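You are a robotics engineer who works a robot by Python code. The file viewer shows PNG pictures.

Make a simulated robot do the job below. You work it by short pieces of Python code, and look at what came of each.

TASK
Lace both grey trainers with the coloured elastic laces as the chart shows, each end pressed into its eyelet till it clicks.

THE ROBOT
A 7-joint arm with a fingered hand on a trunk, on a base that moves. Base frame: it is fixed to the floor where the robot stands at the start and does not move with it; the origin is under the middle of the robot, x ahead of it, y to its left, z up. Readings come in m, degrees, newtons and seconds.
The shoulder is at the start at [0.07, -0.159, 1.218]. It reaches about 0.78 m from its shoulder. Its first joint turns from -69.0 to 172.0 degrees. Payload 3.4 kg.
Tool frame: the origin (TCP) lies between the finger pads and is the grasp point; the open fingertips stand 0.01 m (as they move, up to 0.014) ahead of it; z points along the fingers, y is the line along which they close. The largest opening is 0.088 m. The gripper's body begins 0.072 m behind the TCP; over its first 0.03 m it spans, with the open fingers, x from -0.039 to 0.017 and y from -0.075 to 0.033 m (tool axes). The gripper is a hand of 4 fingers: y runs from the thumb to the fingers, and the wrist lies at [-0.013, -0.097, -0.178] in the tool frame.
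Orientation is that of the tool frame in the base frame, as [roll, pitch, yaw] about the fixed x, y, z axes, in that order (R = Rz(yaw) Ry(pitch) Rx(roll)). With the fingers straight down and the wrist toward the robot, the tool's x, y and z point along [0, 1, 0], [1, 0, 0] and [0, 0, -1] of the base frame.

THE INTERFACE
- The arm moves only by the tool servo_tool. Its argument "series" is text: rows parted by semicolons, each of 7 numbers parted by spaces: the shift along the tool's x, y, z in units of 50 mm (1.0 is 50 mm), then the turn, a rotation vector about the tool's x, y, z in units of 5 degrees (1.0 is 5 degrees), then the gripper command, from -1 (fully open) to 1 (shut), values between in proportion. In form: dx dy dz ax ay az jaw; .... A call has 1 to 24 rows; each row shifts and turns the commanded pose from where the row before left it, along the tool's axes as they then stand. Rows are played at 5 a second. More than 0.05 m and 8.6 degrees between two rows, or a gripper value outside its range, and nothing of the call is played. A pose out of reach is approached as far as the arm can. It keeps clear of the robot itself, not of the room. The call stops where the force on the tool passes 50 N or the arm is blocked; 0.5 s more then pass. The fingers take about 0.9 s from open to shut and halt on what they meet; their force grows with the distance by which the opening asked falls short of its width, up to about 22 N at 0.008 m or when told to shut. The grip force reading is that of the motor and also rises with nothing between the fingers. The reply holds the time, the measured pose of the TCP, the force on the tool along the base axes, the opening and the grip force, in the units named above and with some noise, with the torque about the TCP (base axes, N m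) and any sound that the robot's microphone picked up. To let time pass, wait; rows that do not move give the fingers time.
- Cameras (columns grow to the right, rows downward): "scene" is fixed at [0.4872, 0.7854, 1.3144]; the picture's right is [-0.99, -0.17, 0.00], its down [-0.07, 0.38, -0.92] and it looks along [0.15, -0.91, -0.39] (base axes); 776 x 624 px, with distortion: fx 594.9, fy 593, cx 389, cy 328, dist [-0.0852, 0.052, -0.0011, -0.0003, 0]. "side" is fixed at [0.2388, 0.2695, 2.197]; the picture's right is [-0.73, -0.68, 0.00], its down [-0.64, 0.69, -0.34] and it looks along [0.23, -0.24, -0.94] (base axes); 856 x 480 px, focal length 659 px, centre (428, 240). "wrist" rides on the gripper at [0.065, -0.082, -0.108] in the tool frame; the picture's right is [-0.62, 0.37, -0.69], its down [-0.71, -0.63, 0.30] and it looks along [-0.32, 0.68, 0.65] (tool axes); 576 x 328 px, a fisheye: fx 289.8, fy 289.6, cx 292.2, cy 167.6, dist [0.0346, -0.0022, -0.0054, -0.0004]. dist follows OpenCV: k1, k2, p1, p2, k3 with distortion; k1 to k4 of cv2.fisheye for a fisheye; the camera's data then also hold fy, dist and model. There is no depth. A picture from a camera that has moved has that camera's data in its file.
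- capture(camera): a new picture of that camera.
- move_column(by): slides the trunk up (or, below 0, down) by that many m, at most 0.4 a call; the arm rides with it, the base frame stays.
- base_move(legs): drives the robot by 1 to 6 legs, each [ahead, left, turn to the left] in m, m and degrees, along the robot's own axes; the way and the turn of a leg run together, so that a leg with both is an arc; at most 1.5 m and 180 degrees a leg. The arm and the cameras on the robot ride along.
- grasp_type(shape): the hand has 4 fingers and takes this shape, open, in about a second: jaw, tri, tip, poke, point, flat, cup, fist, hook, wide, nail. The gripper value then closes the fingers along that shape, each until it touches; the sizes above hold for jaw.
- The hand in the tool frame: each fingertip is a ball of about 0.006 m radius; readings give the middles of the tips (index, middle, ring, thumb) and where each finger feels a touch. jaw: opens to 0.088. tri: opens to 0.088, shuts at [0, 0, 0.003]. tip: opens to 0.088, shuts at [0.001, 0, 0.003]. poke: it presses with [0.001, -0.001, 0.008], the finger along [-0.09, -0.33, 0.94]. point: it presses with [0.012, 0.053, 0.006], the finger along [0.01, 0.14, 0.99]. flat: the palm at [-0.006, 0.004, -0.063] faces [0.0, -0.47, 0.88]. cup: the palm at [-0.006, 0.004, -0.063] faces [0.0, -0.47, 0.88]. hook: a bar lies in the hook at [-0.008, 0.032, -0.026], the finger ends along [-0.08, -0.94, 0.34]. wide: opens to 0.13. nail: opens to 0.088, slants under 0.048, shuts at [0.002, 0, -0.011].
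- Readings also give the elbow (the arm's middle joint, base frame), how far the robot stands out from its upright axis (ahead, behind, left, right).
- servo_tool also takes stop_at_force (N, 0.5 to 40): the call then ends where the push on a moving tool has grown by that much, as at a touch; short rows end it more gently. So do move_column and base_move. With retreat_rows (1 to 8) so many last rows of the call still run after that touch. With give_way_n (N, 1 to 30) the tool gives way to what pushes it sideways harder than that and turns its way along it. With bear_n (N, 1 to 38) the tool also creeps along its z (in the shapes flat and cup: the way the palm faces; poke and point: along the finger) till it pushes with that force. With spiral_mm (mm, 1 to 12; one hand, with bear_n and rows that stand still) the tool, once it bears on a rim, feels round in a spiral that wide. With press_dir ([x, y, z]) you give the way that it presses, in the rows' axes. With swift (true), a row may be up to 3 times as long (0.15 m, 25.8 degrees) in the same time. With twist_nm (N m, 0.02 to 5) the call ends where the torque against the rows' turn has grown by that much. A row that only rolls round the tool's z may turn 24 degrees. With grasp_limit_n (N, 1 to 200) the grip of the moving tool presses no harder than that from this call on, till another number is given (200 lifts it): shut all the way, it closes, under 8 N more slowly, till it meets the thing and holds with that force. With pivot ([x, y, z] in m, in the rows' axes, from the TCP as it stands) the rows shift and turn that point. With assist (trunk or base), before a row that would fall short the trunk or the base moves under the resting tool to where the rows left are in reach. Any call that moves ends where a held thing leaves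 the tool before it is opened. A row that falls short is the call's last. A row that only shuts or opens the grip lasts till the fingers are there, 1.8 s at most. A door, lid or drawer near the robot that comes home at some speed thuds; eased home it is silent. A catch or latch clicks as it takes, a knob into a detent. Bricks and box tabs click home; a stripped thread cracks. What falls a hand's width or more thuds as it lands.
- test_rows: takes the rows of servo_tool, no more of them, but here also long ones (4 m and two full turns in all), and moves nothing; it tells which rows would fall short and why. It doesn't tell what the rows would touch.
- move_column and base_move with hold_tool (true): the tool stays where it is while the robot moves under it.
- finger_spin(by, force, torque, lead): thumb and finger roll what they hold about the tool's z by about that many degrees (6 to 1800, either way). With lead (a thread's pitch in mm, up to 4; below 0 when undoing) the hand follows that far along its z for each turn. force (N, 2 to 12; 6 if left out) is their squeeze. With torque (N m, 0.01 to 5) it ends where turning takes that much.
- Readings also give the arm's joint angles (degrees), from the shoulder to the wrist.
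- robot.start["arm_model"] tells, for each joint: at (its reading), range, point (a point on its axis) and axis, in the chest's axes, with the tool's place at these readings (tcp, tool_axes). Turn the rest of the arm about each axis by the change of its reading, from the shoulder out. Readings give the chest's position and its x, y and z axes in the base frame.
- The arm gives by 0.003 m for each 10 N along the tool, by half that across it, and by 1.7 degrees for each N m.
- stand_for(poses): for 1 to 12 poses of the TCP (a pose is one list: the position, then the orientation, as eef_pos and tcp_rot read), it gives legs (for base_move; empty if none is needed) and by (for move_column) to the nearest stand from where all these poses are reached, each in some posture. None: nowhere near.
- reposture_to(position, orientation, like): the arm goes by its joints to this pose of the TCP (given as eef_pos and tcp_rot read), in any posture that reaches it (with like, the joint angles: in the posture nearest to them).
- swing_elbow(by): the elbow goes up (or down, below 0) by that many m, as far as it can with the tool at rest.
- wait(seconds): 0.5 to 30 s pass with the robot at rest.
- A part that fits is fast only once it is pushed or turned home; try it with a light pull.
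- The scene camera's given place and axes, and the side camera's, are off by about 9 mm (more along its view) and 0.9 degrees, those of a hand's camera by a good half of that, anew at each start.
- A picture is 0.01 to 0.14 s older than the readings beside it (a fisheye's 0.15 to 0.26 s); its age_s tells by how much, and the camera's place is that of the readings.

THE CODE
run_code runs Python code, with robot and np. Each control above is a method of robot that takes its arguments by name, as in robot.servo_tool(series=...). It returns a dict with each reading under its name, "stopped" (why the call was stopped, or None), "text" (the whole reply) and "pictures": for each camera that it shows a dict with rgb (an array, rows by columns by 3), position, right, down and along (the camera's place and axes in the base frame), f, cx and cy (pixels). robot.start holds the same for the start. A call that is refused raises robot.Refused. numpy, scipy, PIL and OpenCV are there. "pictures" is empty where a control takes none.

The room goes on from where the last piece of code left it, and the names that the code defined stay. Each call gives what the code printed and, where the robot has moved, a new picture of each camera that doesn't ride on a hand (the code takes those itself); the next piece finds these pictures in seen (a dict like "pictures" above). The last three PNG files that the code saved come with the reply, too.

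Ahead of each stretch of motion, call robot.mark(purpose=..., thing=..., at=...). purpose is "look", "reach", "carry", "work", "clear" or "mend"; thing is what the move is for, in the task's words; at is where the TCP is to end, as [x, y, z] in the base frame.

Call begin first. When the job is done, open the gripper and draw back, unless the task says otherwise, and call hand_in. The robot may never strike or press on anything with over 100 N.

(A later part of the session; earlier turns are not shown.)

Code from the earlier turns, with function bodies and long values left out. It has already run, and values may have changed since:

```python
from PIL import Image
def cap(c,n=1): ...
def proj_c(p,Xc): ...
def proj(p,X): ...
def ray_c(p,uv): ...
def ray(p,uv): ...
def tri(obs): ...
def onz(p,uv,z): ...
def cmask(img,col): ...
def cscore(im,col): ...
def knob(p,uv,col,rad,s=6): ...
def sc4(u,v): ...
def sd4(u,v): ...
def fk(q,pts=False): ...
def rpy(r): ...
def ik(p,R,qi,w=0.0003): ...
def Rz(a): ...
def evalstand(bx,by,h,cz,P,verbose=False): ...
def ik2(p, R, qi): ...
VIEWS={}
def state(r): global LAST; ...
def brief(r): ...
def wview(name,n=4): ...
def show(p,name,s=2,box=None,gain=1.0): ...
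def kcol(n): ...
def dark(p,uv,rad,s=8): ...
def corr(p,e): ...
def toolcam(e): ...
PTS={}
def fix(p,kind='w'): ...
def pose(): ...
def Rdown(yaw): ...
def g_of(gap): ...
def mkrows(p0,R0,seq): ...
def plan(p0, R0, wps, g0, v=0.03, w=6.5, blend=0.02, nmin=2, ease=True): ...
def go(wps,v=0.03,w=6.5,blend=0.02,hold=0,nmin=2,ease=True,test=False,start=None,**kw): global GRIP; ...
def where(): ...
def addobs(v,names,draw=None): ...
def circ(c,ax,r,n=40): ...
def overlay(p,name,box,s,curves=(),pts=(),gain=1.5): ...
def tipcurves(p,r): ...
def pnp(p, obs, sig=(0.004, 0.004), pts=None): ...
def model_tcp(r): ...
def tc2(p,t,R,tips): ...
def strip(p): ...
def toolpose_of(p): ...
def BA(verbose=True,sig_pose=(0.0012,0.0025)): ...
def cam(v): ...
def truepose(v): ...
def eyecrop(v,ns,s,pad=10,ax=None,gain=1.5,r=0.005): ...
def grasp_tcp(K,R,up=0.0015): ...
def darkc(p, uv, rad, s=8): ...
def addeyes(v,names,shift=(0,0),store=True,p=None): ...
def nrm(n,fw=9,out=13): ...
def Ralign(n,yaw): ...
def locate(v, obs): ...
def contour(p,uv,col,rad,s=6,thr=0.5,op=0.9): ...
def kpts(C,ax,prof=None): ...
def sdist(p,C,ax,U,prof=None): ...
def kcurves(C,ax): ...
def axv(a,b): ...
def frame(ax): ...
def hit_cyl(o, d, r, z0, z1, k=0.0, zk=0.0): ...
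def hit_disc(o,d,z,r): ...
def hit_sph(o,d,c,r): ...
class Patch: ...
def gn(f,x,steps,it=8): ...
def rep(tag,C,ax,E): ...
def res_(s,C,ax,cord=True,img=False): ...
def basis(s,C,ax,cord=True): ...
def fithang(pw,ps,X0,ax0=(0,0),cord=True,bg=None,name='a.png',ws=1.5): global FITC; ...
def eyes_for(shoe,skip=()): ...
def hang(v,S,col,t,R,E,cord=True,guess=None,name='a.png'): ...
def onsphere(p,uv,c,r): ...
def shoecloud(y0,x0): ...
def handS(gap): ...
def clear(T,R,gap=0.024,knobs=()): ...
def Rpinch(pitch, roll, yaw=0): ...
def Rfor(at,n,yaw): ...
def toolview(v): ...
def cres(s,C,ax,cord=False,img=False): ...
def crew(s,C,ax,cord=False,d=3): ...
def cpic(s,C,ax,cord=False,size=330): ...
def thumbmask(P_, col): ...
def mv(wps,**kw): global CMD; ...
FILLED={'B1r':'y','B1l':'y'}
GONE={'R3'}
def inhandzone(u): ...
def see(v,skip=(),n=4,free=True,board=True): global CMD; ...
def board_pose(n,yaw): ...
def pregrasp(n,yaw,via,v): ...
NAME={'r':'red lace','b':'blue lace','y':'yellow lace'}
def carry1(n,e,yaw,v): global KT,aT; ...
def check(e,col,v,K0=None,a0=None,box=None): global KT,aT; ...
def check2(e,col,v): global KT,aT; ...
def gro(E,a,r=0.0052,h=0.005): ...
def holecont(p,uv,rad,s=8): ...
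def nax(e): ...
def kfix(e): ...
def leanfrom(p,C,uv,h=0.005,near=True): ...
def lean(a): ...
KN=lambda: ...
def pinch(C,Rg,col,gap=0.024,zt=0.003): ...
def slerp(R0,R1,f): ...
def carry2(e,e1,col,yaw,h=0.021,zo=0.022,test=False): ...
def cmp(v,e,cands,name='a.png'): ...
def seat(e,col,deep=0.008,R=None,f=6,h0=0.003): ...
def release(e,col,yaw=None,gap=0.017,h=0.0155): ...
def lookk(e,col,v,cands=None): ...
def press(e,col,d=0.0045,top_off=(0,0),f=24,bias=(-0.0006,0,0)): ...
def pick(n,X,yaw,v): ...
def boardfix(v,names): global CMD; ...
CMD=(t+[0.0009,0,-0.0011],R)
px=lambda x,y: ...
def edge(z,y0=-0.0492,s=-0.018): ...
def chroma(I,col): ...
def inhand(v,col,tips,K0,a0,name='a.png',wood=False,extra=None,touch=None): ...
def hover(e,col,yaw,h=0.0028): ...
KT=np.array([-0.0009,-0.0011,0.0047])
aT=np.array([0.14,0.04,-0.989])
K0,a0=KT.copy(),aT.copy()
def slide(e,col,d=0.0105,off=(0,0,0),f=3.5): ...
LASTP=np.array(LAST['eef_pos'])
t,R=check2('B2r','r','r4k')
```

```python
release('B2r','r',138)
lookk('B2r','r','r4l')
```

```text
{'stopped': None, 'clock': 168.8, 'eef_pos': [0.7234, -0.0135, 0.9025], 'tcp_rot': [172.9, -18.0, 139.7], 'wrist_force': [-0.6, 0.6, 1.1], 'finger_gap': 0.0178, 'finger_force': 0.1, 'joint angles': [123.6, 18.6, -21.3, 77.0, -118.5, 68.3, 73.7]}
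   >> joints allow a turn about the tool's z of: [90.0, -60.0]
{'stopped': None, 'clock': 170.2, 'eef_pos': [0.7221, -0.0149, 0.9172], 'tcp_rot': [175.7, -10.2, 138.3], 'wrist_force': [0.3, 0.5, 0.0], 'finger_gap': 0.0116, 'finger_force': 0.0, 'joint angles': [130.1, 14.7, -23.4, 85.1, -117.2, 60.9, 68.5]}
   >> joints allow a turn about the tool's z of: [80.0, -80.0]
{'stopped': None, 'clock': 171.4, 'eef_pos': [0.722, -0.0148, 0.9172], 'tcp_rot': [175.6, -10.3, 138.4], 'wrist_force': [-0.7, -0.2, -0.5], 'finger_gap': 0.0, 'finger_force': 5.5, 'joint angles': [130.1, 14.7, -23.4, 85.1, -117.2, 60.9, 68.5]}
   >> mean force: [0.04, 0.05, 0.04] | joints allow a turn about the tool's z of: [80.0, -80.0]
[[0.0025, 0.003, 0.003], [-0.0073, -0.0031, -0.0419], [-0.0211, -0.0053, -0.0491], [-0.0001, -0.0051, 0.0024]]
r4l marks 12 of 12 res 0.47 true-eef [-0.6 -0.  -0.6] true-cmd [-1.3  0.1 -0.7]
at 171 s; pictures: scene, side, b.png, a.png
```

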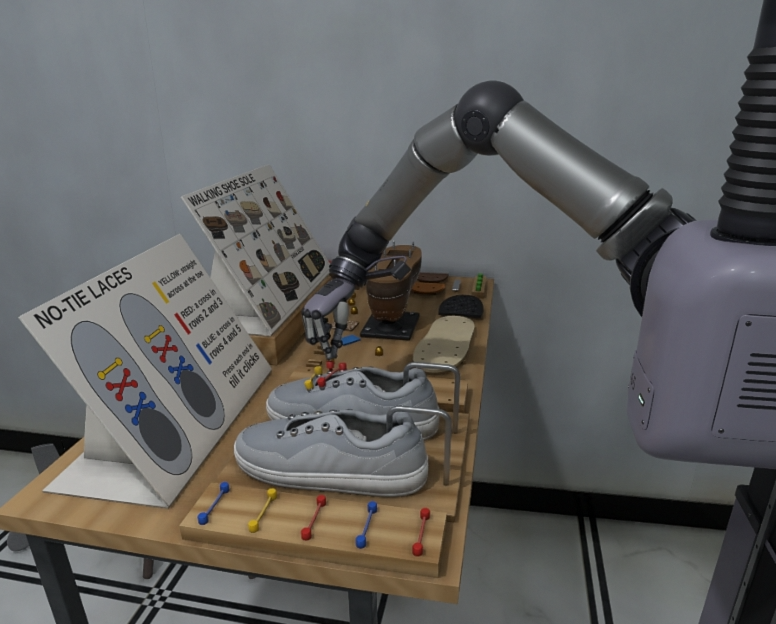

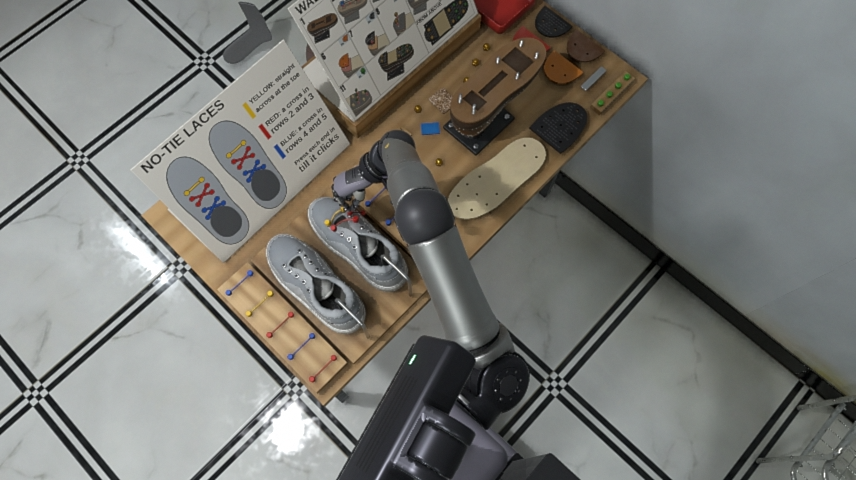

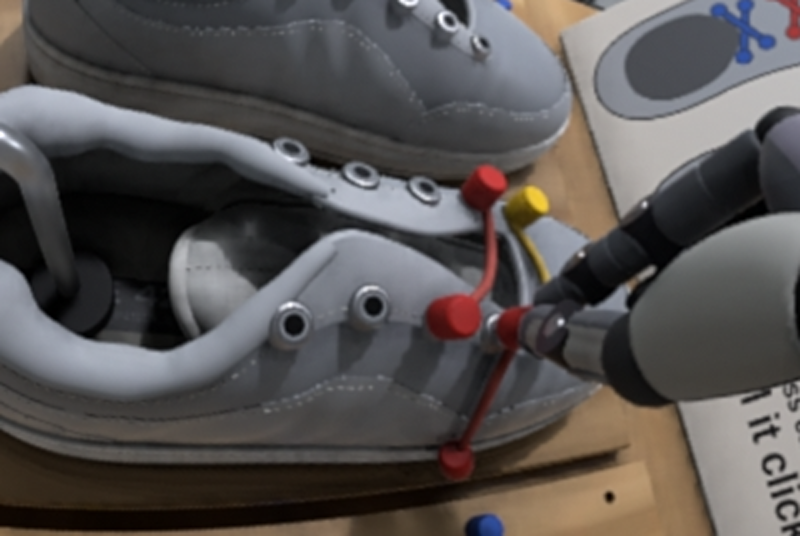

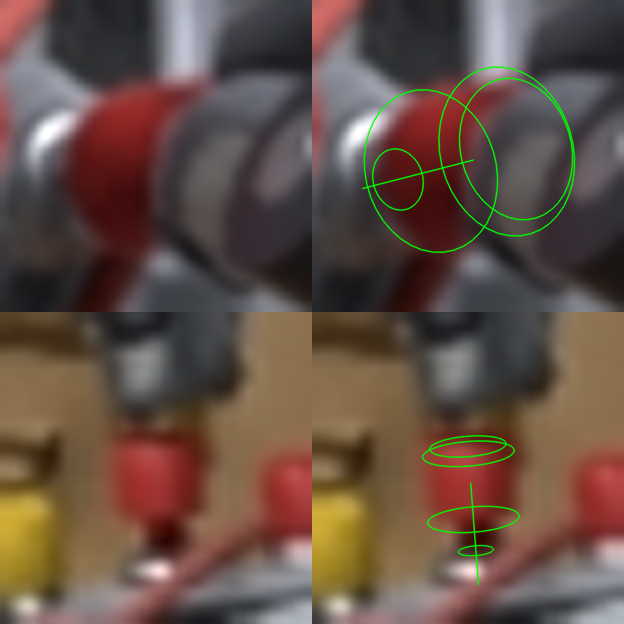

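```python
r=press('B2r','r',top_off=(0.3,-0.8),d=0.004,bias=(0,0,0))
t,R=see('r4m',free=False);show(VIEWS['r4m'],'b.png',2,(0,60,400,328),gain=1.3)
```

```text
{'stopped': None, 'clock': 173.2, 'eef_pos': [0.7235, -0.0129, 0.9056], 'tcp_rot': [175.3, -10.0, 138.2], 'wrist_force': [1.3, -2.6, 15.2], 'finger_gap': 0.0, 'finger_force': 4.8, 'joint angles': [128.1, 15.1, -22.5, 84.2, -116.0, 60.1, 67.4]}
   >> touch: [[0.0018, 0.002, 0.0064], -, -, [0.0011, -0.0042, 0.0059]] | joints allow a turn about the tool's z of: [80.0, -80.0] | heard: snap
TCP above eyelet 17.7 [[0.0025, 0.003, 0.003], [-0.0068, -0.0019, -0.0476], [-0.0212, -0.0042, -0.0548], [-0.0001, -0.0051, 0.0024]]
r4m marks 10 of 11 res 0.35 true-eef [0.2 0.5 0.6] true-cmd [ 1.7 -0.9  8.1]
at 173 s; pictures: scene, side, b.png
```

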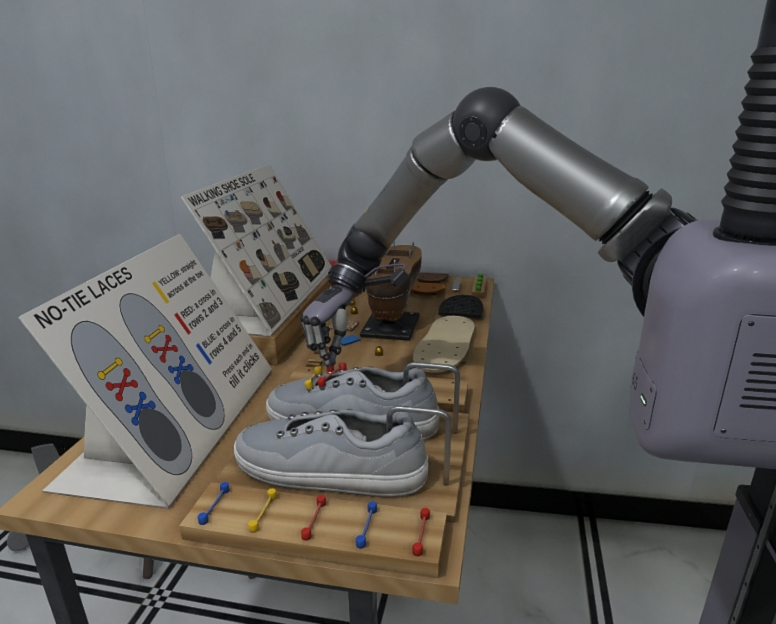

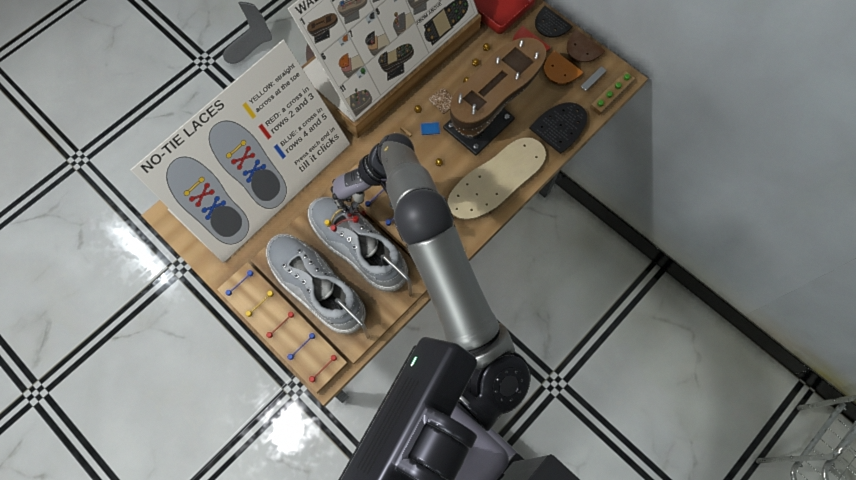

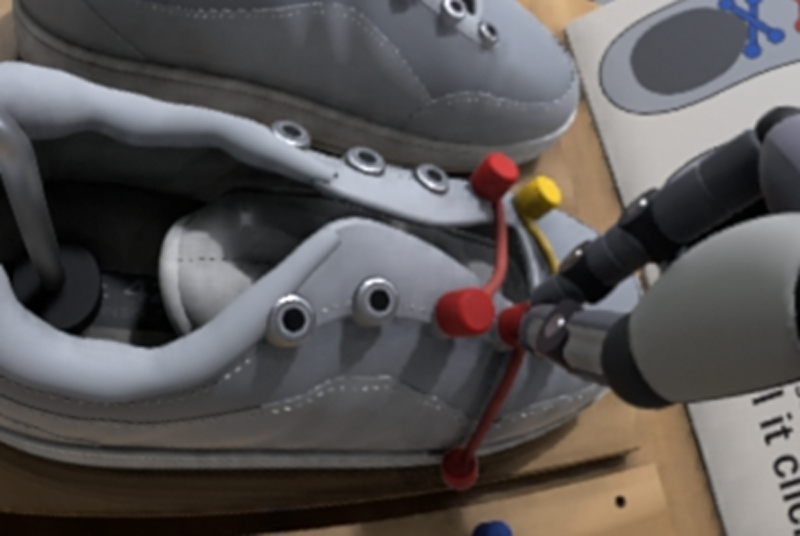

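```python
def lookfree(v,e1,col,uv,free=False):
    see(v,free=free,n=6);p=cam(v);k=knob(p,uv,col,9.5);k=knob(p,k[0],col,9.5);C=onsphere(p,k[0],kfix(e1),0.0595);print(k,C)
    global FB;FB=np.array([int(k[0][0])-16,int(k[0][1])-17])
    im=overlay(p,None,(*FB,*(FB+33)),16,gain=2.4)
    for i in range(0,im.shape[0],80): im[i,::6]=255;im[::6,i]=255
    D=cap('side',8);d=fix(D,'sd');u=proj(d,C)[0];i2=overlay(d,None,(u[0]-16,u[1]-16,u[0]+17,u[1]+17),16,pts=[onsphere(p,k[0],kfix(e1),rr) for rr in (0.055,0.06,0.065)],gain=1.8)
    h=min(im.shape[0],i2.shape[0]);Image.fromarray(np.hstack([im[:h],i2[:h]])).save('a.png');return C,k[0]
fpx=lambda x,y:FB+np.array([x,y])/16-0.5
C,uc=lookfree('r4n','B2r','r',(230,294))
```

```text
r4n marks 10 of 11 res 0.36 true-eef [0.2 0.4 0.7] true-cmd [ 1.6 -0.9  8.1]
(array([229.0922, 293.7723]), np.float64(9.05)) [ 0.7171 -0.0438  0.8439]
at 173 s; pictures: a.png
```

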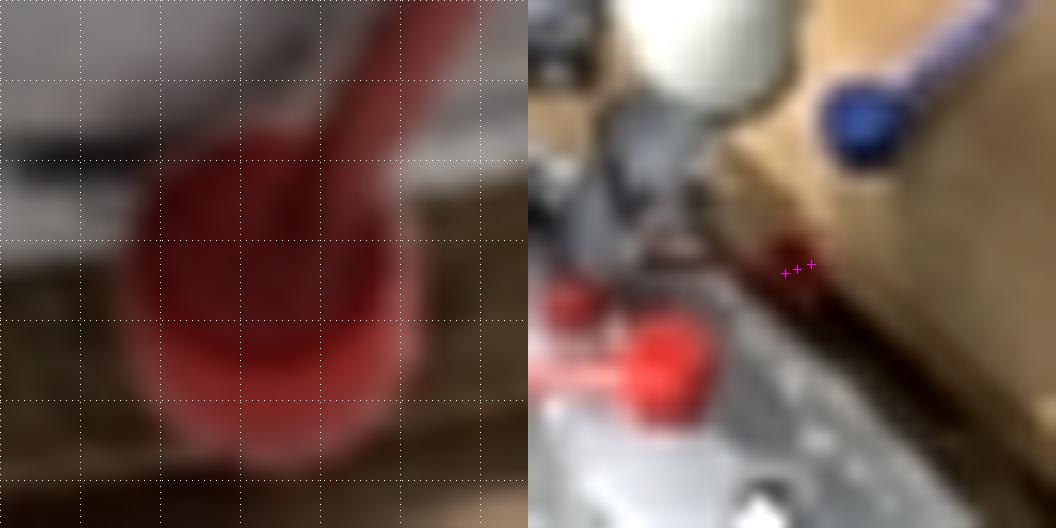

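```python
def planfree(v,e1,uc,ut,r=0.0595,C=None):
    p=cam(v);C=onsphere(p,uc,kfix(e1),r) if C is None else C;a=leanfrom(p,C,ut);print(C,'lean',lean(a))
    Image.fromarray(overlay(p,None,(*FB,*(FB+33)),12,kcurves(C,a),gain=2.4)).save('a.png');return C,a
def Rperp(a,roll,yaw):
    # hand rolled to the right by roll, pinch line turned by yaw and pitched to stand square to a
    best=min(np.arange(-35,45,1),key=lambda pt:abs(Rpinch(pt,roll,yaw)[:,1]@a-0.0));return Rpinch(best,roll,yaw),best
def KN(): return [kfix(e) for e in FILLED]+[PTS[s+str(i)+j] for s in 'LR' for i in range(5) for j in '01' if s+str(i) not in GONE]
def opts(C,a,e2,yaws,rolls,y2=135):
    for yaw in yaws:
        for roll in rolls:
            R,pt=Rperp(a,roll,yaw);T=C-R@[0.0003,-0.001,0.003];c=clear(T,R,0.024,KN());at=R.T@a
            R2=Rfor(at,nax(e2),y2);c2=clear(PTS[e2]+nax(e2)*0.009-R2@[0,0,0.003],R2,0.017,KN())
            print(yaw,roll,'pitch',pt,{k:v for k,v in c.items() if v<9},at.round(2),'|',{k:v for k,v in c2.items() if v<7})
C,a=planfree('r4n','B2r',fpx(272,295),fpx(270,245))
opts(C,a,'B3l',(-6,0,5),(5,12))
```

```text
[ 0.7173 -0.0439  0.8439] lean [-22.  23.]
-6 5 pitch 24 {'itip': 6, 'idip': 8, 'ttip': 3, 'tip': 4, 'tmcp': 8, 'cam': -10} [ 0.4  -0.   -0.92] | {'itip': 1, 'ttip': -3}
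-6 12 pitch 24 {'itip': 6, 'ttip': 3, 'tip': 6, 'cam': -19} [ 0.51 -0.   -0.86] | {'itip': 1, 'ttip': -3}
0 5 pitch 22 {'itip': 4, 'idip': 6, 'ttip': 5, 'tip': 7, 'cam': -17} [ 0.44 -0.   -0.9 ] | {'itip': 1, 'ttip': -3}
0 12 pitch 22 {'itip': 4, 'idip': 8, 'ttip': 5, 'tip': 8, 'cam': -6} [ 0.55 -0.   -0.84] | {'itip': 1, 'ttip': -3}
5 5 pitch 20 {'itip': 2, 'idip': 4, 'ttip': 6, 'cam': -11} [ 0.47 -0.01 -0.88] | {'itip': 1, 'ttip': -3}
5 12 pitch 20 {'itip': 2, 'idip': 6, 'ttip': 6, 'cam': 6} [ 0.57 -0.01 -0.82] | {'itip': 1, 'idip': 6, 'ttip': -3}
at 173 s; pictures: a.png
```

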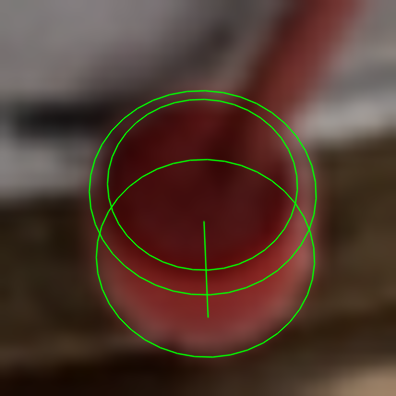

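```python
for pt in (6,10,14):
  for roll in (10,16,22):
    R=Rpinch(pt,roll,0);T=C-R@[0.0003,-0.001,0.004];c=clear(T,R,0.024,KN());print(pt,roll,{k:v for k,v in c.items() if v<16},(R.T@a).round(2))
at=np.array([0.58,0,-0.815])
for e2 in ('B3l','B4l','B5l'):
  for y2 in (85,95,105,120,135,150):
    R2=Rfor(at,nax(e2),y2);T2=PTS[e2]+nax(e2)*0.0095-R2@[0,0,0.004]
    print(e2,y2,[{k:v for k,v in clear(T2,R2,g,KN()).items() if v<5} for g in (0.0095,0.016)])
```

```text
6 10 {'itip': 3, 'idip': 6, 'ttip': 5, 'tip': 9} [ 0.51 -0.26 -0.82]
6 16 {'itip': 3, 'idip': 7, 'ttip': 5, 'tip': 10} [ 0.59 -0.26 -0.76]
6 22 {'itip': 3, 'idip': 8, 'ttip': 6, 'tip': 11} [ 0.67 -0.26 -0.7 ]
10 10 {'itip': 3, 'idip': 6, 'ttip': 5, 'tip': 8, 'cam': 14} [ 0.51 -0.2  -0.83]
10 16 {'itip': 4, 'idip': 8, 'ttip': 5, 'tip': 10} [ 0.6  -0.2  -0.78]
10 22 {'itip': 4, 'idip': 9, 'ttip': 6, 'tip': 11} [ 0.68 -0.2  -0.71]
14 10 {'itip': 4, 'idip': 7, 'ttip': 5, 'tip': 8, 'cam': 4} [ 0.52 -0.13 -0.85]
14 16 {'itip': 4, 'idip': 8, 'ttip': 5, 'tip': 10, 'cam': 14} [ 0.6  -0.13 -0.79]
14 22 {'itip': 4, 'idip': 9, 'ttip': 5, 'tip': 11} [ 0.68 -0.13 -0.72]
B3l 85 [{'itip': 1, 'ttip': 0}, {'itip': -1, 'ttip': -1}]
B3l 95 [{'itip': 0, 'ttip': -1}, {'itip': -2, 'ttip': -1}]
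B3l 105 [{'itip': 0, 'ttip': -1}, {'itip': -2, 'ttip': -2}]
B3l 120 [{'itip': 1, 'ttip': -1}, {'itip': -1, 'ttip': -2}]
B3l 135 [{'itip': 3, 'ttip': -1}, {'itip': 2, 'ttip': -1}]
B3l 150 [{'ttip': 0}, {'itip': 4, 'ttip': -1}]
B4l 85 [{'itip': 2, 'ttip': -1}, {'itip': 3, 'ttip': -1}]
B4l 95 [{'itip': 3, 'ttip': -1}, {'itip': 3, 'ttip': -2}]
B4l 105 [{'itip': 3, 'ttip': -2}, {'itip': 4, 'ttip': -2}]
B4l 120 [{'itip': 3, 'ttip': -2}, {'itip': 4, 'ttip': -2}]
B4l 135 [{'itip': 3, 'ttip': -2}, {'itip': 4, 'ttip': -2}]
B4l 150 [{'itip': 3, 'ttip': -2}, {'ttip': -2}]
B5l 85 [{'itip': 0}, {'itip': 1}]
B5l 95 [{'itip': 1}, {'itip': 1}]
B5l 105 [{'itip': 2}, {'itip': 2}]
B5l 120 [{'itip': 3}, {'itip': 3}]
B5l 135 [{'itip': 4, 'ttip': 4}, {}]
B5l 150 [{'ttip': 3}, {'ttip': 4}]
at 173 s; pictures: none, as the robot has not moved
```

```python
def gofree(C,a,Rg,e1,col,v,back=0.022):
    so=-1 if e1[2]=='r' else 1
    Tg=C-Rg@[0.0003,-0.001,0.004];Tp=Tg-Rg[:,2]*back+[0,so*0.003,0];T,R=CMD;n=nax(e1);Tm=np.array(LAST['eef_pos'])
    T1=T+n*((Tm-T)@n+0.008)
    wps=[(T1,R,1.0),(np.array([0.5*(Tp[0]+T1[0]),Tp[1]+so*0.002,max(T1[2],Tp[2]+0.03)]),slerp(R,Rg,0.6),g_of(0.02)),(Tp,Rg,g_of(0.025))]
    print([min(clear(w[0],w[1],0.02,KN()).items(),key=lambda x:x[1]) for w in wps[1:]])
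    rt=mv(wps+[(Tg,Rg,0.5)],v=0.014,w=6.5,blend=0.01,test=True)['text']
    if not rt.startswith('every'): print(rt);return
    robot.mark(purpose='reach',thing=NAME[col],at=Tg.tolist())
    mv(wps,v=0.014,w=6.5,blend=0.01);return look2(C,a,v)
def look2(C,a,v):
    global FB
    t,R=see(v,n=6);p=cam(v);u=proj(p,C)[0];FB=np.array([int(u[0])-16,int(u[1])-16])
    im=overlay(p,None,(*FB,*(FB+33)),16,gain=2.2)
    for i in range(0,im.shape[0],80): im[i,::6]=255;im[::6,i]=255
    Image.fromarray(np.hstack([im,overlay(p,None,(*FB,*(FB+33)),16,kcurves(C,a),gain=2.2)])).save('a.png');show(VIEWS[v],'b.png',2,(0,60,400,328),gain=1.3)
Rg=Rpinch(10,14,0);uc0=fpx(272,295)
gofree(C,a,Rg,'B2r','r','r4o')
```

```text
[('itip', 32), ('itip', 16)]
{'stopped': None, 'clock': 176.9, 'eef_pos': [0.7147, -0.0518, 0.8704], 'tcp_rot': [169.5, -14.3, 92.4], 'wrist_force': [-0.5, 0.7, -1.1], 'finger_gap': 0.0257, 'finger_force': 0.1, 'joint angles': [136.3, 27.0, -18.8, 107.6, -67.8, 32.4, 44.2]}
   >> joints allow a turn about the tool's z of: [220.0, -310.0]
r4o marks 3 of 3 res 0.09 true-eef [-0.7 -1.4 -2. ] true-cmd [ 0.1  0.3 -0.5]
at 177 s; pictures: scene, side, a.png, b.png
```

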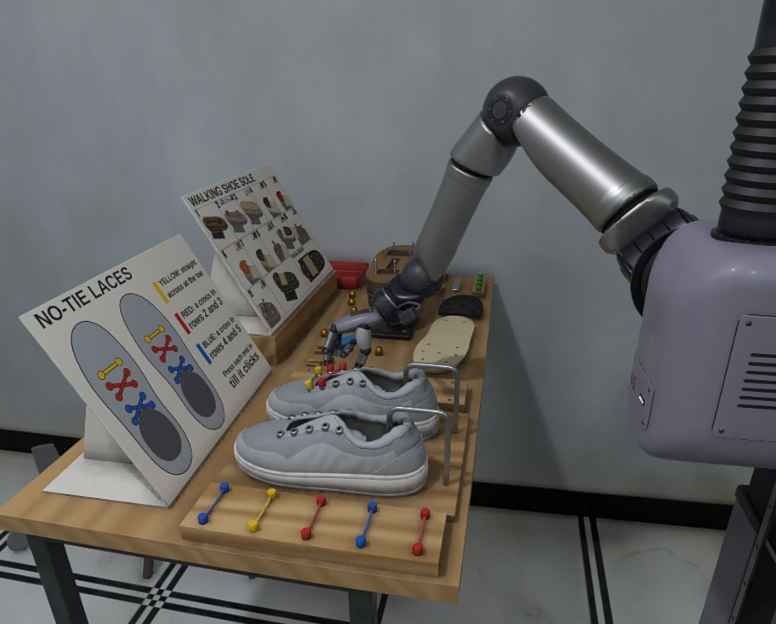

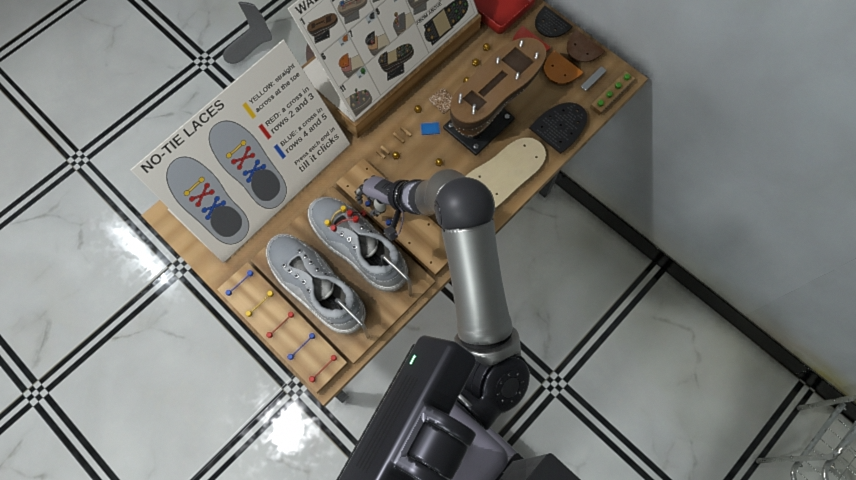

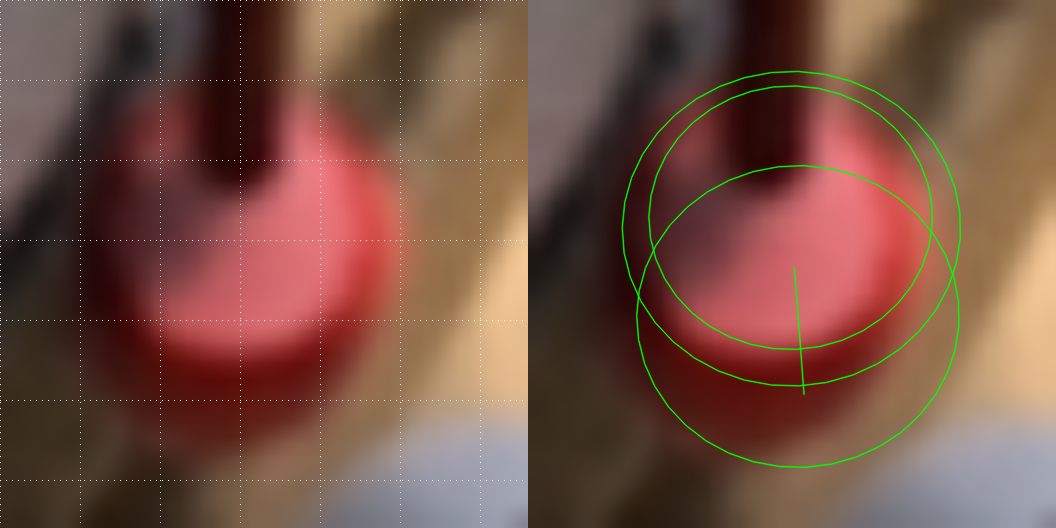

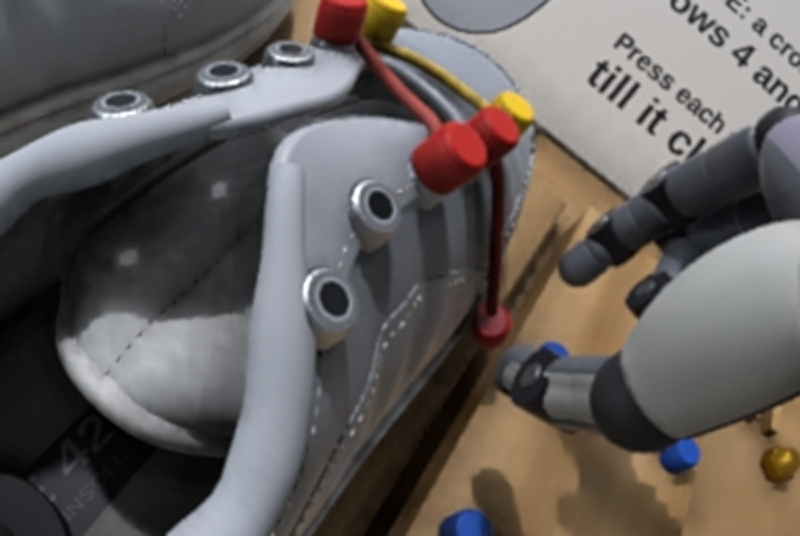

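```python
def refine(v0,uc0,v,uc,ut,e1):
    p=cam(v);X,res=tri([(cam(v0),uc0),(p,uc)]);Y=onsphere(p,uc,kfix(e1),0.060);print('tri',X,res,'cord',round(np.linalg.norm(X-kfix(e1))*1000,1),'sphere',Y)
    d=ray(p,uc)[0];s=np.clip((X-Y)@d,-0.003,0.002);C=Y+d*s*0.5;a=leanfrom(p,C,ut);print(C,lean(a));return C,a
def pinch(C,a,Rg,col,v,gap=0.024,zt=0.004):
    global KT,aT
    Tg=C-Rg@[0.0003,-0.001,zt];print({k:x for k,x in clear(Tg,Rg,gap,KN()).items() if x<12},(Rg.T@a).round(2))
    robot.mark(purpose='reach',thing=NAME[col],at=Tg.tolist())
    mv([(Tg,Rg,g_of(gap))],v=0.007)
    r=mv([(Tg,Rg,1.0)],nmin=1,grasp_limit_n=6);print(r['fingertips'])
    wview(v);aT=Rg.T@a;aT[1]=0;aT/=np.linalg.norm(aT);KT=np.array([0.0003,-0.001,zt])
    pt=toolview(v);Image.fromarray(np.hstack([overlay(pt,None,(240,185,305,240),8,cs,gain=1.8) for cs in ([],kcurves(KT,aT))])).save('a.png');return r
C,a=refine('r4n',uc0,'r4o',fpx(238,268),fpx(238,225),'B2r')
r=pinch(C,a,Rpinch(11,14,0),'r','r4p')
```

```text
tri [ 0.719  -0.0437  0.8407] [array([ 0.1, -0.2]), array([0.1, 0.2])] cord 62.0 sphere [ 0.7173 -0.0433  0.8429]
[ 0.7179 -0.0434  0.8421] [-24.  20.]
{'itip': 3, 'idip': 6, 'ttip': 5, 'tip': 9} [ 0.52 -0.21 -0.82]
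{'stopped': None, 'clock': 179.2, 'eef_pos': [0.7182, -0.0457, 0.8453], 'tcp_rot': [168.5, -13.6, 92.8], 'wrist_force': [0.3, -0.2, -0.4], 'finger_gap': 0.025, 'finger_force': 0.1, 'joint angles': [130.9, 26.4, -16.7, 106.4, -60.8, 35.2, 37.8]}
   >> joints allow a turn about the tool's z of: [220.0, -310.0]
{'stopped': None, 'clock': 180.8, 'eef_pos': [0.7182, -0.0459, 0.8455], 'tcp_rot': [168.5, -13.6, 92.8], 'wrist_force': [0.5, 0.0, 0.2], 'finger_gap': 0.0075, 'finger_force': 6.1, 'joint angles': [131.0, 26.4, -16.7, 106.4, -60.8, 35.2, 37.8]}
   >> mean force: [-0.16, -0.1, 0.0] | touch: [[-0.0002, 0.0041, 0.0038], -, -, [0.0008, -0.0075, 0.0017]] | joints allow a turn about the tool's z of: [220.0, -310.0]
[[0.0003, 0.0074, 0.0039], [-0.0073, -0.0029, -0.0449], [-0.0214, -0.0062, -0.0507], [0.0001, -0.0119, 0.002]]
at 181 s; pictures: scene, side, a.png
```

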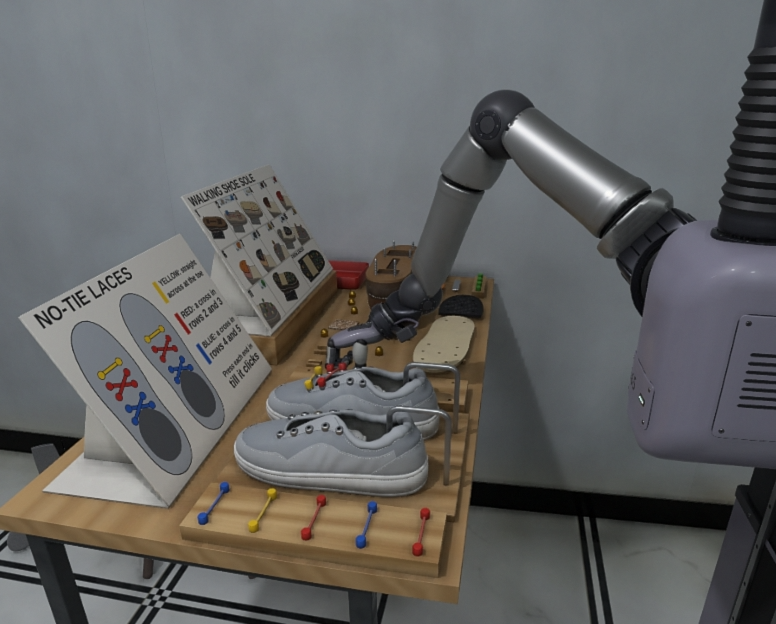

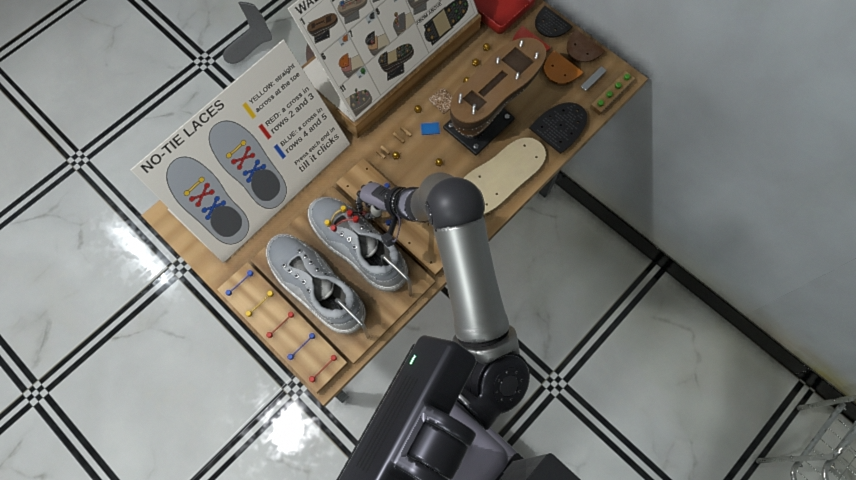

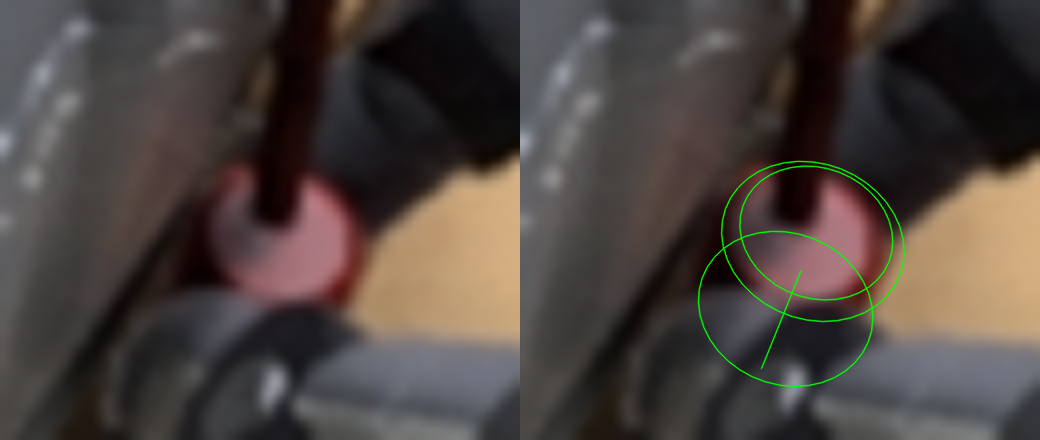

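```python
KT=np.array([0.0005,-0.0018,0.0045])
carry2('B3l','B2r','r',135,h=0.0195,zo=0.028)
t,R=check('B3l','r','r4q')
```

```text
cord [50, 37, 34, 54, 57] clear [('itip', 10), ('itip', 24), ('ttip', 18), ('itip', 13), ('itip', 9)]
every row is in reach
{'stopped': None, 'clock': 184.4, 'eef_pos': [0.7065, 0.0385, 0.916], 'tcp_rot': [-165.8, -22.6, 124.3], 'wrist_force': [0.3, -0.6, 0.2], 'finger_gap': 0.0075, 'finger_force': 6.0, 'joint angles': [128.0, 4.0, -22.3, 83.1, -125.7, 63.3, 99.5]}
   >> touch: [[0.0014, 0.0046, 0.0042], -, -, [-0.0005, -0.0082, 0.0023]] | joints allow a turn about the tool's z of: [40.0, -70.0]
[[0.0004, 0.0075, 0.0039], [-0.007, -0.0028, -0.0498], [-0.0223, -0.0039, -0.0548], [0.0002, -0.0128, 0.0018]]
r4q marks 17 of 18 res 0.68 true-eef [-0.6 -1.4  0.5] true-cmd [ 0.5 -1.6  0.4]
in hand: centre [ 0.7 -2.2  4.5] axis [ 0.52 -0.02 -0.85] tip [-6.6 -2.  16.4] cost 72.8 mid [ 0.5 -1.8  3.2]
centre rel eyelet [ 1.6  3.5 19.3] tip [0.6 0.1 5.7] lean [ 4. 14.]
at 184 s; pictures: scene, side, a.png, b.png
```

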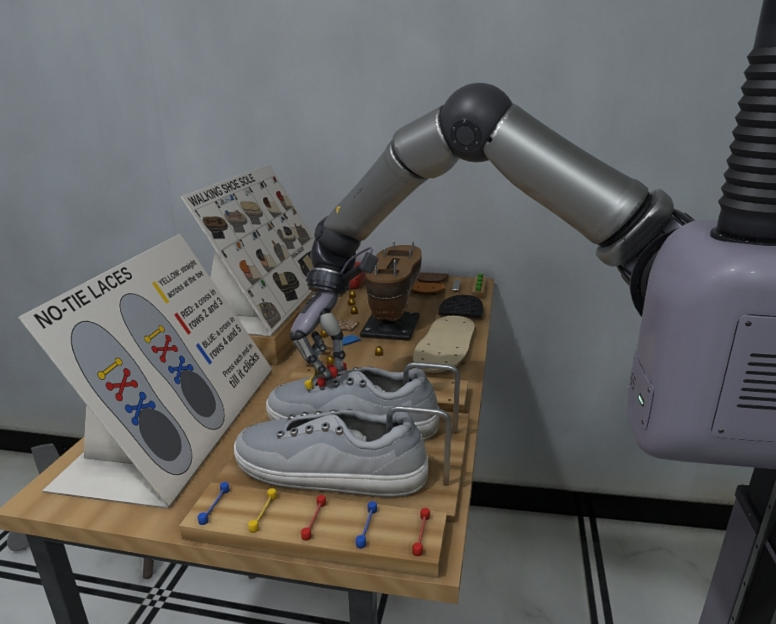

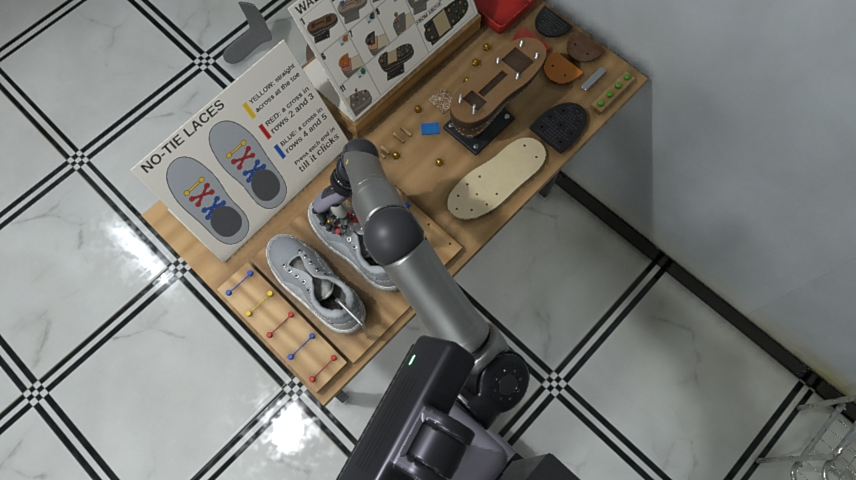

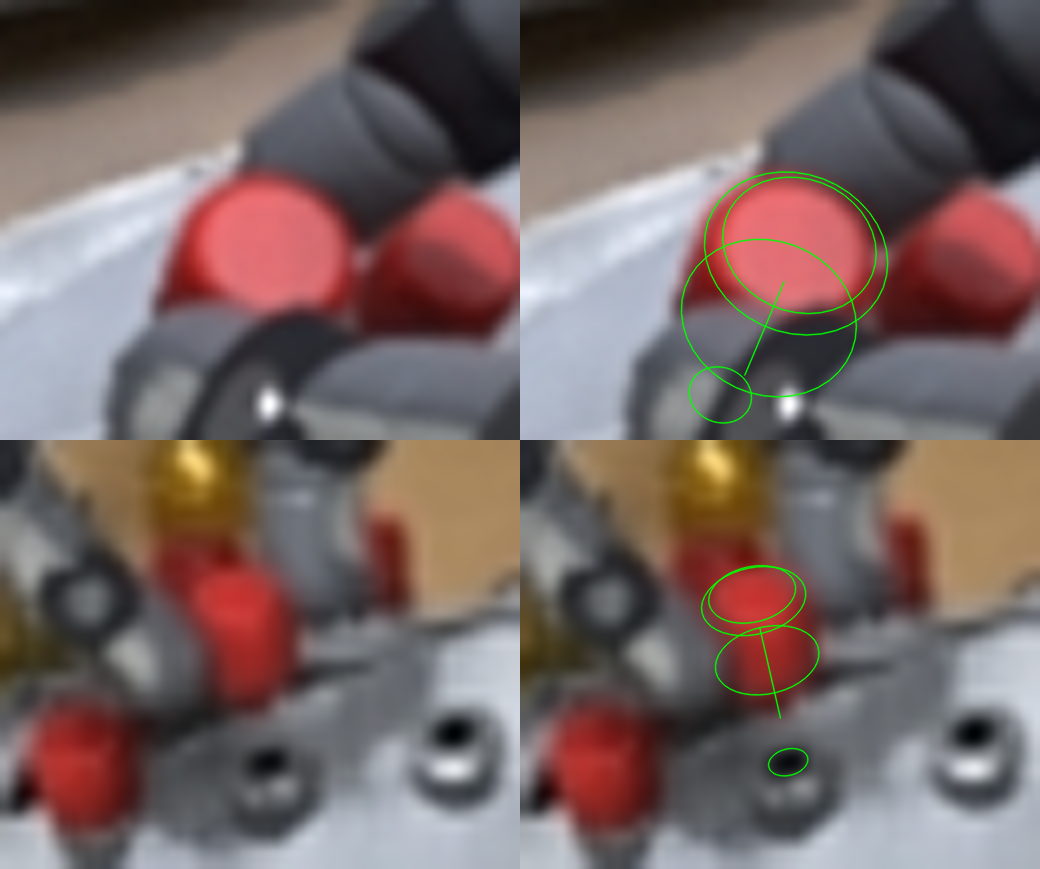

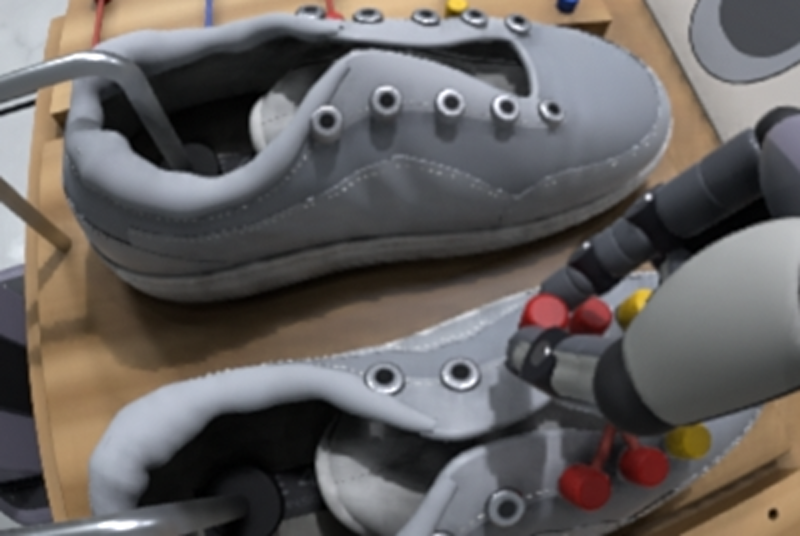

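```python
def slide(e,col,tip,deep=0.0075,f=3.5):
    # tip: where the pin's tip stands now, from the eyelet's mouth (mm)
    n=nax(e);T,R=CMD;tip=np.array(tip)/1000;h=min(tip@n-0.001,0.0025);P0=np.array(LAST['eef_pos'])
    robot.mark(purpose='work',thing=NAME[col],at=(T-tip-n*deep).tolist())
    r=mv([(T-tip+n*h,R,None),(T-tip-n*deep,R,None)],v=0.0025,blend=0,ease=False,stop_at_force=f)
    print('tip by reading',((tip+np.array(r['eef_pos'])-P0)*1000).round(1),r['fingertips']);return r
slide('B3l','r',(0.7,0.2,5.7))
t,R=check2('B3l','r','r4r')
```

```text
{'stopped': "stopped in row 6: the force on the tool changed by as much as was asked; the commanded pose now lies on the row's line, as far along as the tool got", 'clock': 186.3, 'eef_pos': [0.7038, 0.0366, 0.9055], 'tcp_rot': [-165.8, -22.4, 124.5], 'wrist_force': [1.1, -0.5, 0.4], 'finger_gap': 0.0076, 'finger_force': 6.3, 'joint angles': [126.7, 4.3, -22.2, 83.0, -125.0, 62.5, 98.4]}
   >> touch: [[0.0005, 0.0025, 0.0033], -, -, [0.0012, -0.0083, 0.0019]] | joints allow a turn about the tool's z of: [40.0, -70.0] | stopped in row 6: the force on the tool changed by as much as was asked; the commanded pose now lies on the row's line, as far along as the tool got
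tip by reading [-2.  -1.7 -4.8] [[0.0004, 0.0075, 0.0039], [-0.007, -0.0028, -0.0498], [-0.0223, -0.0039, -0.0548], [0.0015, -0.0131, 0.0024]]
r4r marks 18 of 19 res 0.81 true-eef [ 2.   0.3 -0.3] true-cmd [ 2.   0.3 -0.3]
in hand: centre [ 1.2 -2.7  4.3] axis [ 0.6   0.05 -0.8 ] tip [-7.2 -3.5 15.4] cost 24.4 mid [ 0.8 -2.9  2.6]
centre rel eyelet [1.  3.2 8.5] along 9.1 tip [ 0.2 -1.8 -4.6] lean [ 3. 21.]
at 186 s; pictures: scene, side, a.png, b.png
```

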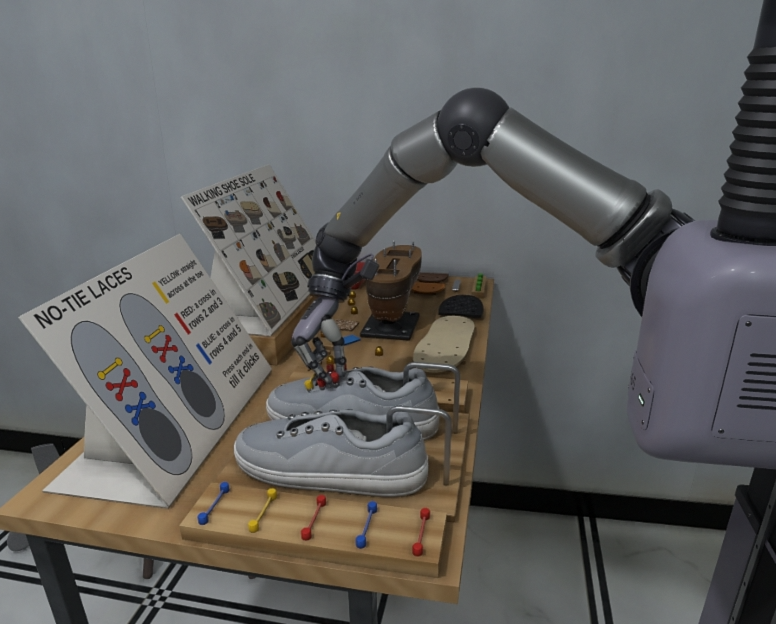

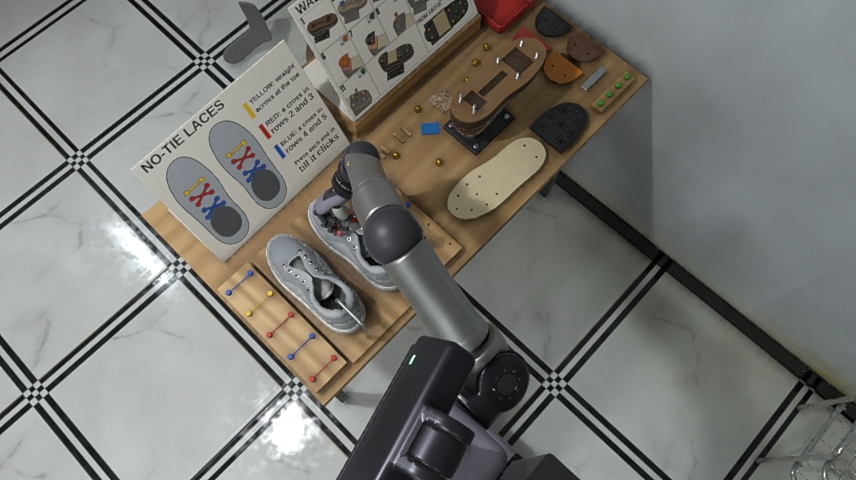

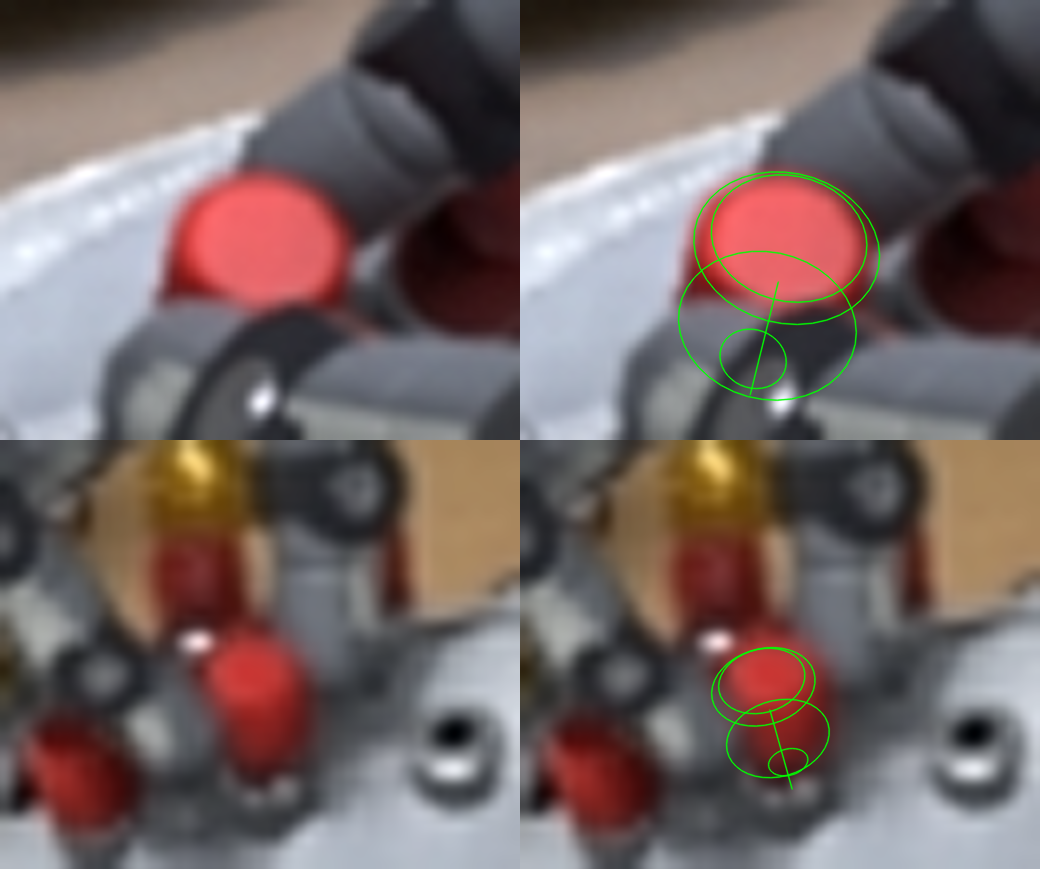

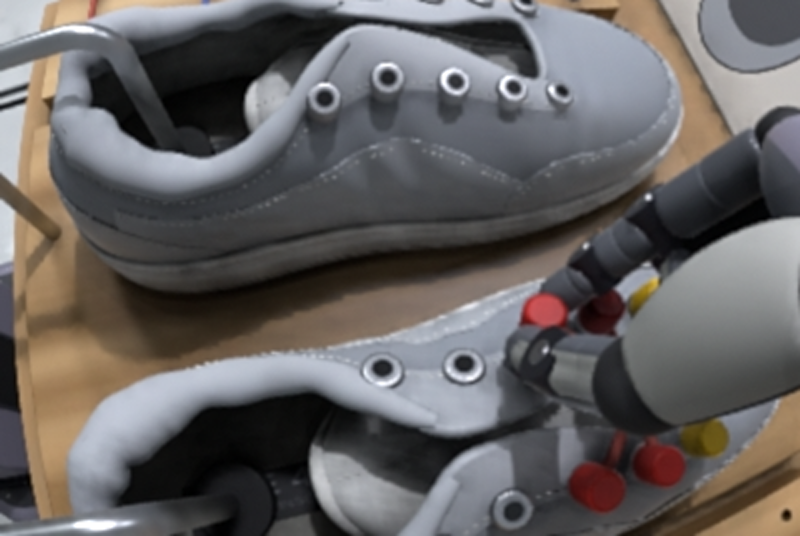

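```python
def release(e,col,yaw=None,gap=0.017,h=0.0155,tR=None):
    global CMD
    E=PTS[e];n=nax(e);F=np.array(LAST['wrist_force'])@n
    if tR is not None and LAST['stopped']: CMD=tR
    T,R=CMD;top=E+n*0.014;up_=0 if LAST['stopped'] else max(0,F*0.0004-0.0003)
    R2=R if yaw is None else Ralign(n,yaw);Tp=top+n*h-R2@[0.0005,-0.0007,0];T0=T+n*up_
    wps=[(T0+n*0.009,R,g_of(gap)),(Tp,R2,g_of(gap*0.6))]
    rt=mv([(T0,R,1.0)]+wps,v=0.006,w=6,blend=0.003,test=True)['text']
    if not rt.startswith('every'): print(rt);return
    robot.mark(purpose='work',thing=NAME[col],at=Tp.tolist())
    mv([(T0+n*0.0003,R,g_of(gap))],nmin=1)
    mv(wps,v=0.006,w=6,blend=0.003)
    r=mv([(Tp,R2,1.0)],nmin=1,grasp_limit_n=6);print(r['fingertips'])
release('B3l','r',135,tR=(t,R))
lookk('B3l','r','r4s')
```

```text
{'stopped': None, 'clock': 187.8, 'eef_pos': [0.7036, 0.0366, 0.9054], 'tcp_rot': [-165.8, -22.4, 124.5], 'wrist_force': [-0.3, 0.3, 0.4], 'finger_gap': 0.0189, 'finger_force': 0.1, 'joint angles': [126.7, 4.3, -22.2, 83.0, -125.0, 62.6, 98.4]}
   >> joints allow a turn about the tool's z of: [40.0, -70.0]
{'stopped': None, 'clock': 190.2, 'eef_pos': [0.6996, 0.0414, 0.9242], 'tcp_rot': [-165.5, 7.6, 136.2], 'wrist_force': [0.6, -0.7, 0.7], 'finger_gap': 0.0104, 'finger_force': 0.2, 'joint angles': [142.3, -6.1, -16.6, 105.4, -119.7, 33.1, 74.7]}
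   >> joints allow a turn about the tool's z of: [230.0, -150.0]
{'stopped': None, 'clock': 191.2, 'eef_pos': [0.6998, 0.0413, 0.9243], 'tcp_rot': [-165.5, 7.6, 136.2], 'wrist_force': [0.4, 0.2, 0.6], 'finger_gap': 0.0001, 'finger_force': 5.9, 'joint angles': [142.3, -6.2, -16.7, 105.3, -119.7, 33.2, 74.8]}
   >> mean force: [-0.15, 0.13, -0.17] | joints allow a turn about the tool's z of: [230.0, -150.0]
[[0.0027, 0.0041, 0.0041], [-0.0075, -0.0029, -0.042], [-0.0216, -0.0056, -0.0488], [-0.0007, -0.0041, 0.0021]]
r4s marks 15 of 15 res 0.45 true-eef [ 2.3  0.6 -1.5] true-cmd [-1.4  0.4  0.5]
at 191 s; pictures: scene, side, b.png, a.png
```

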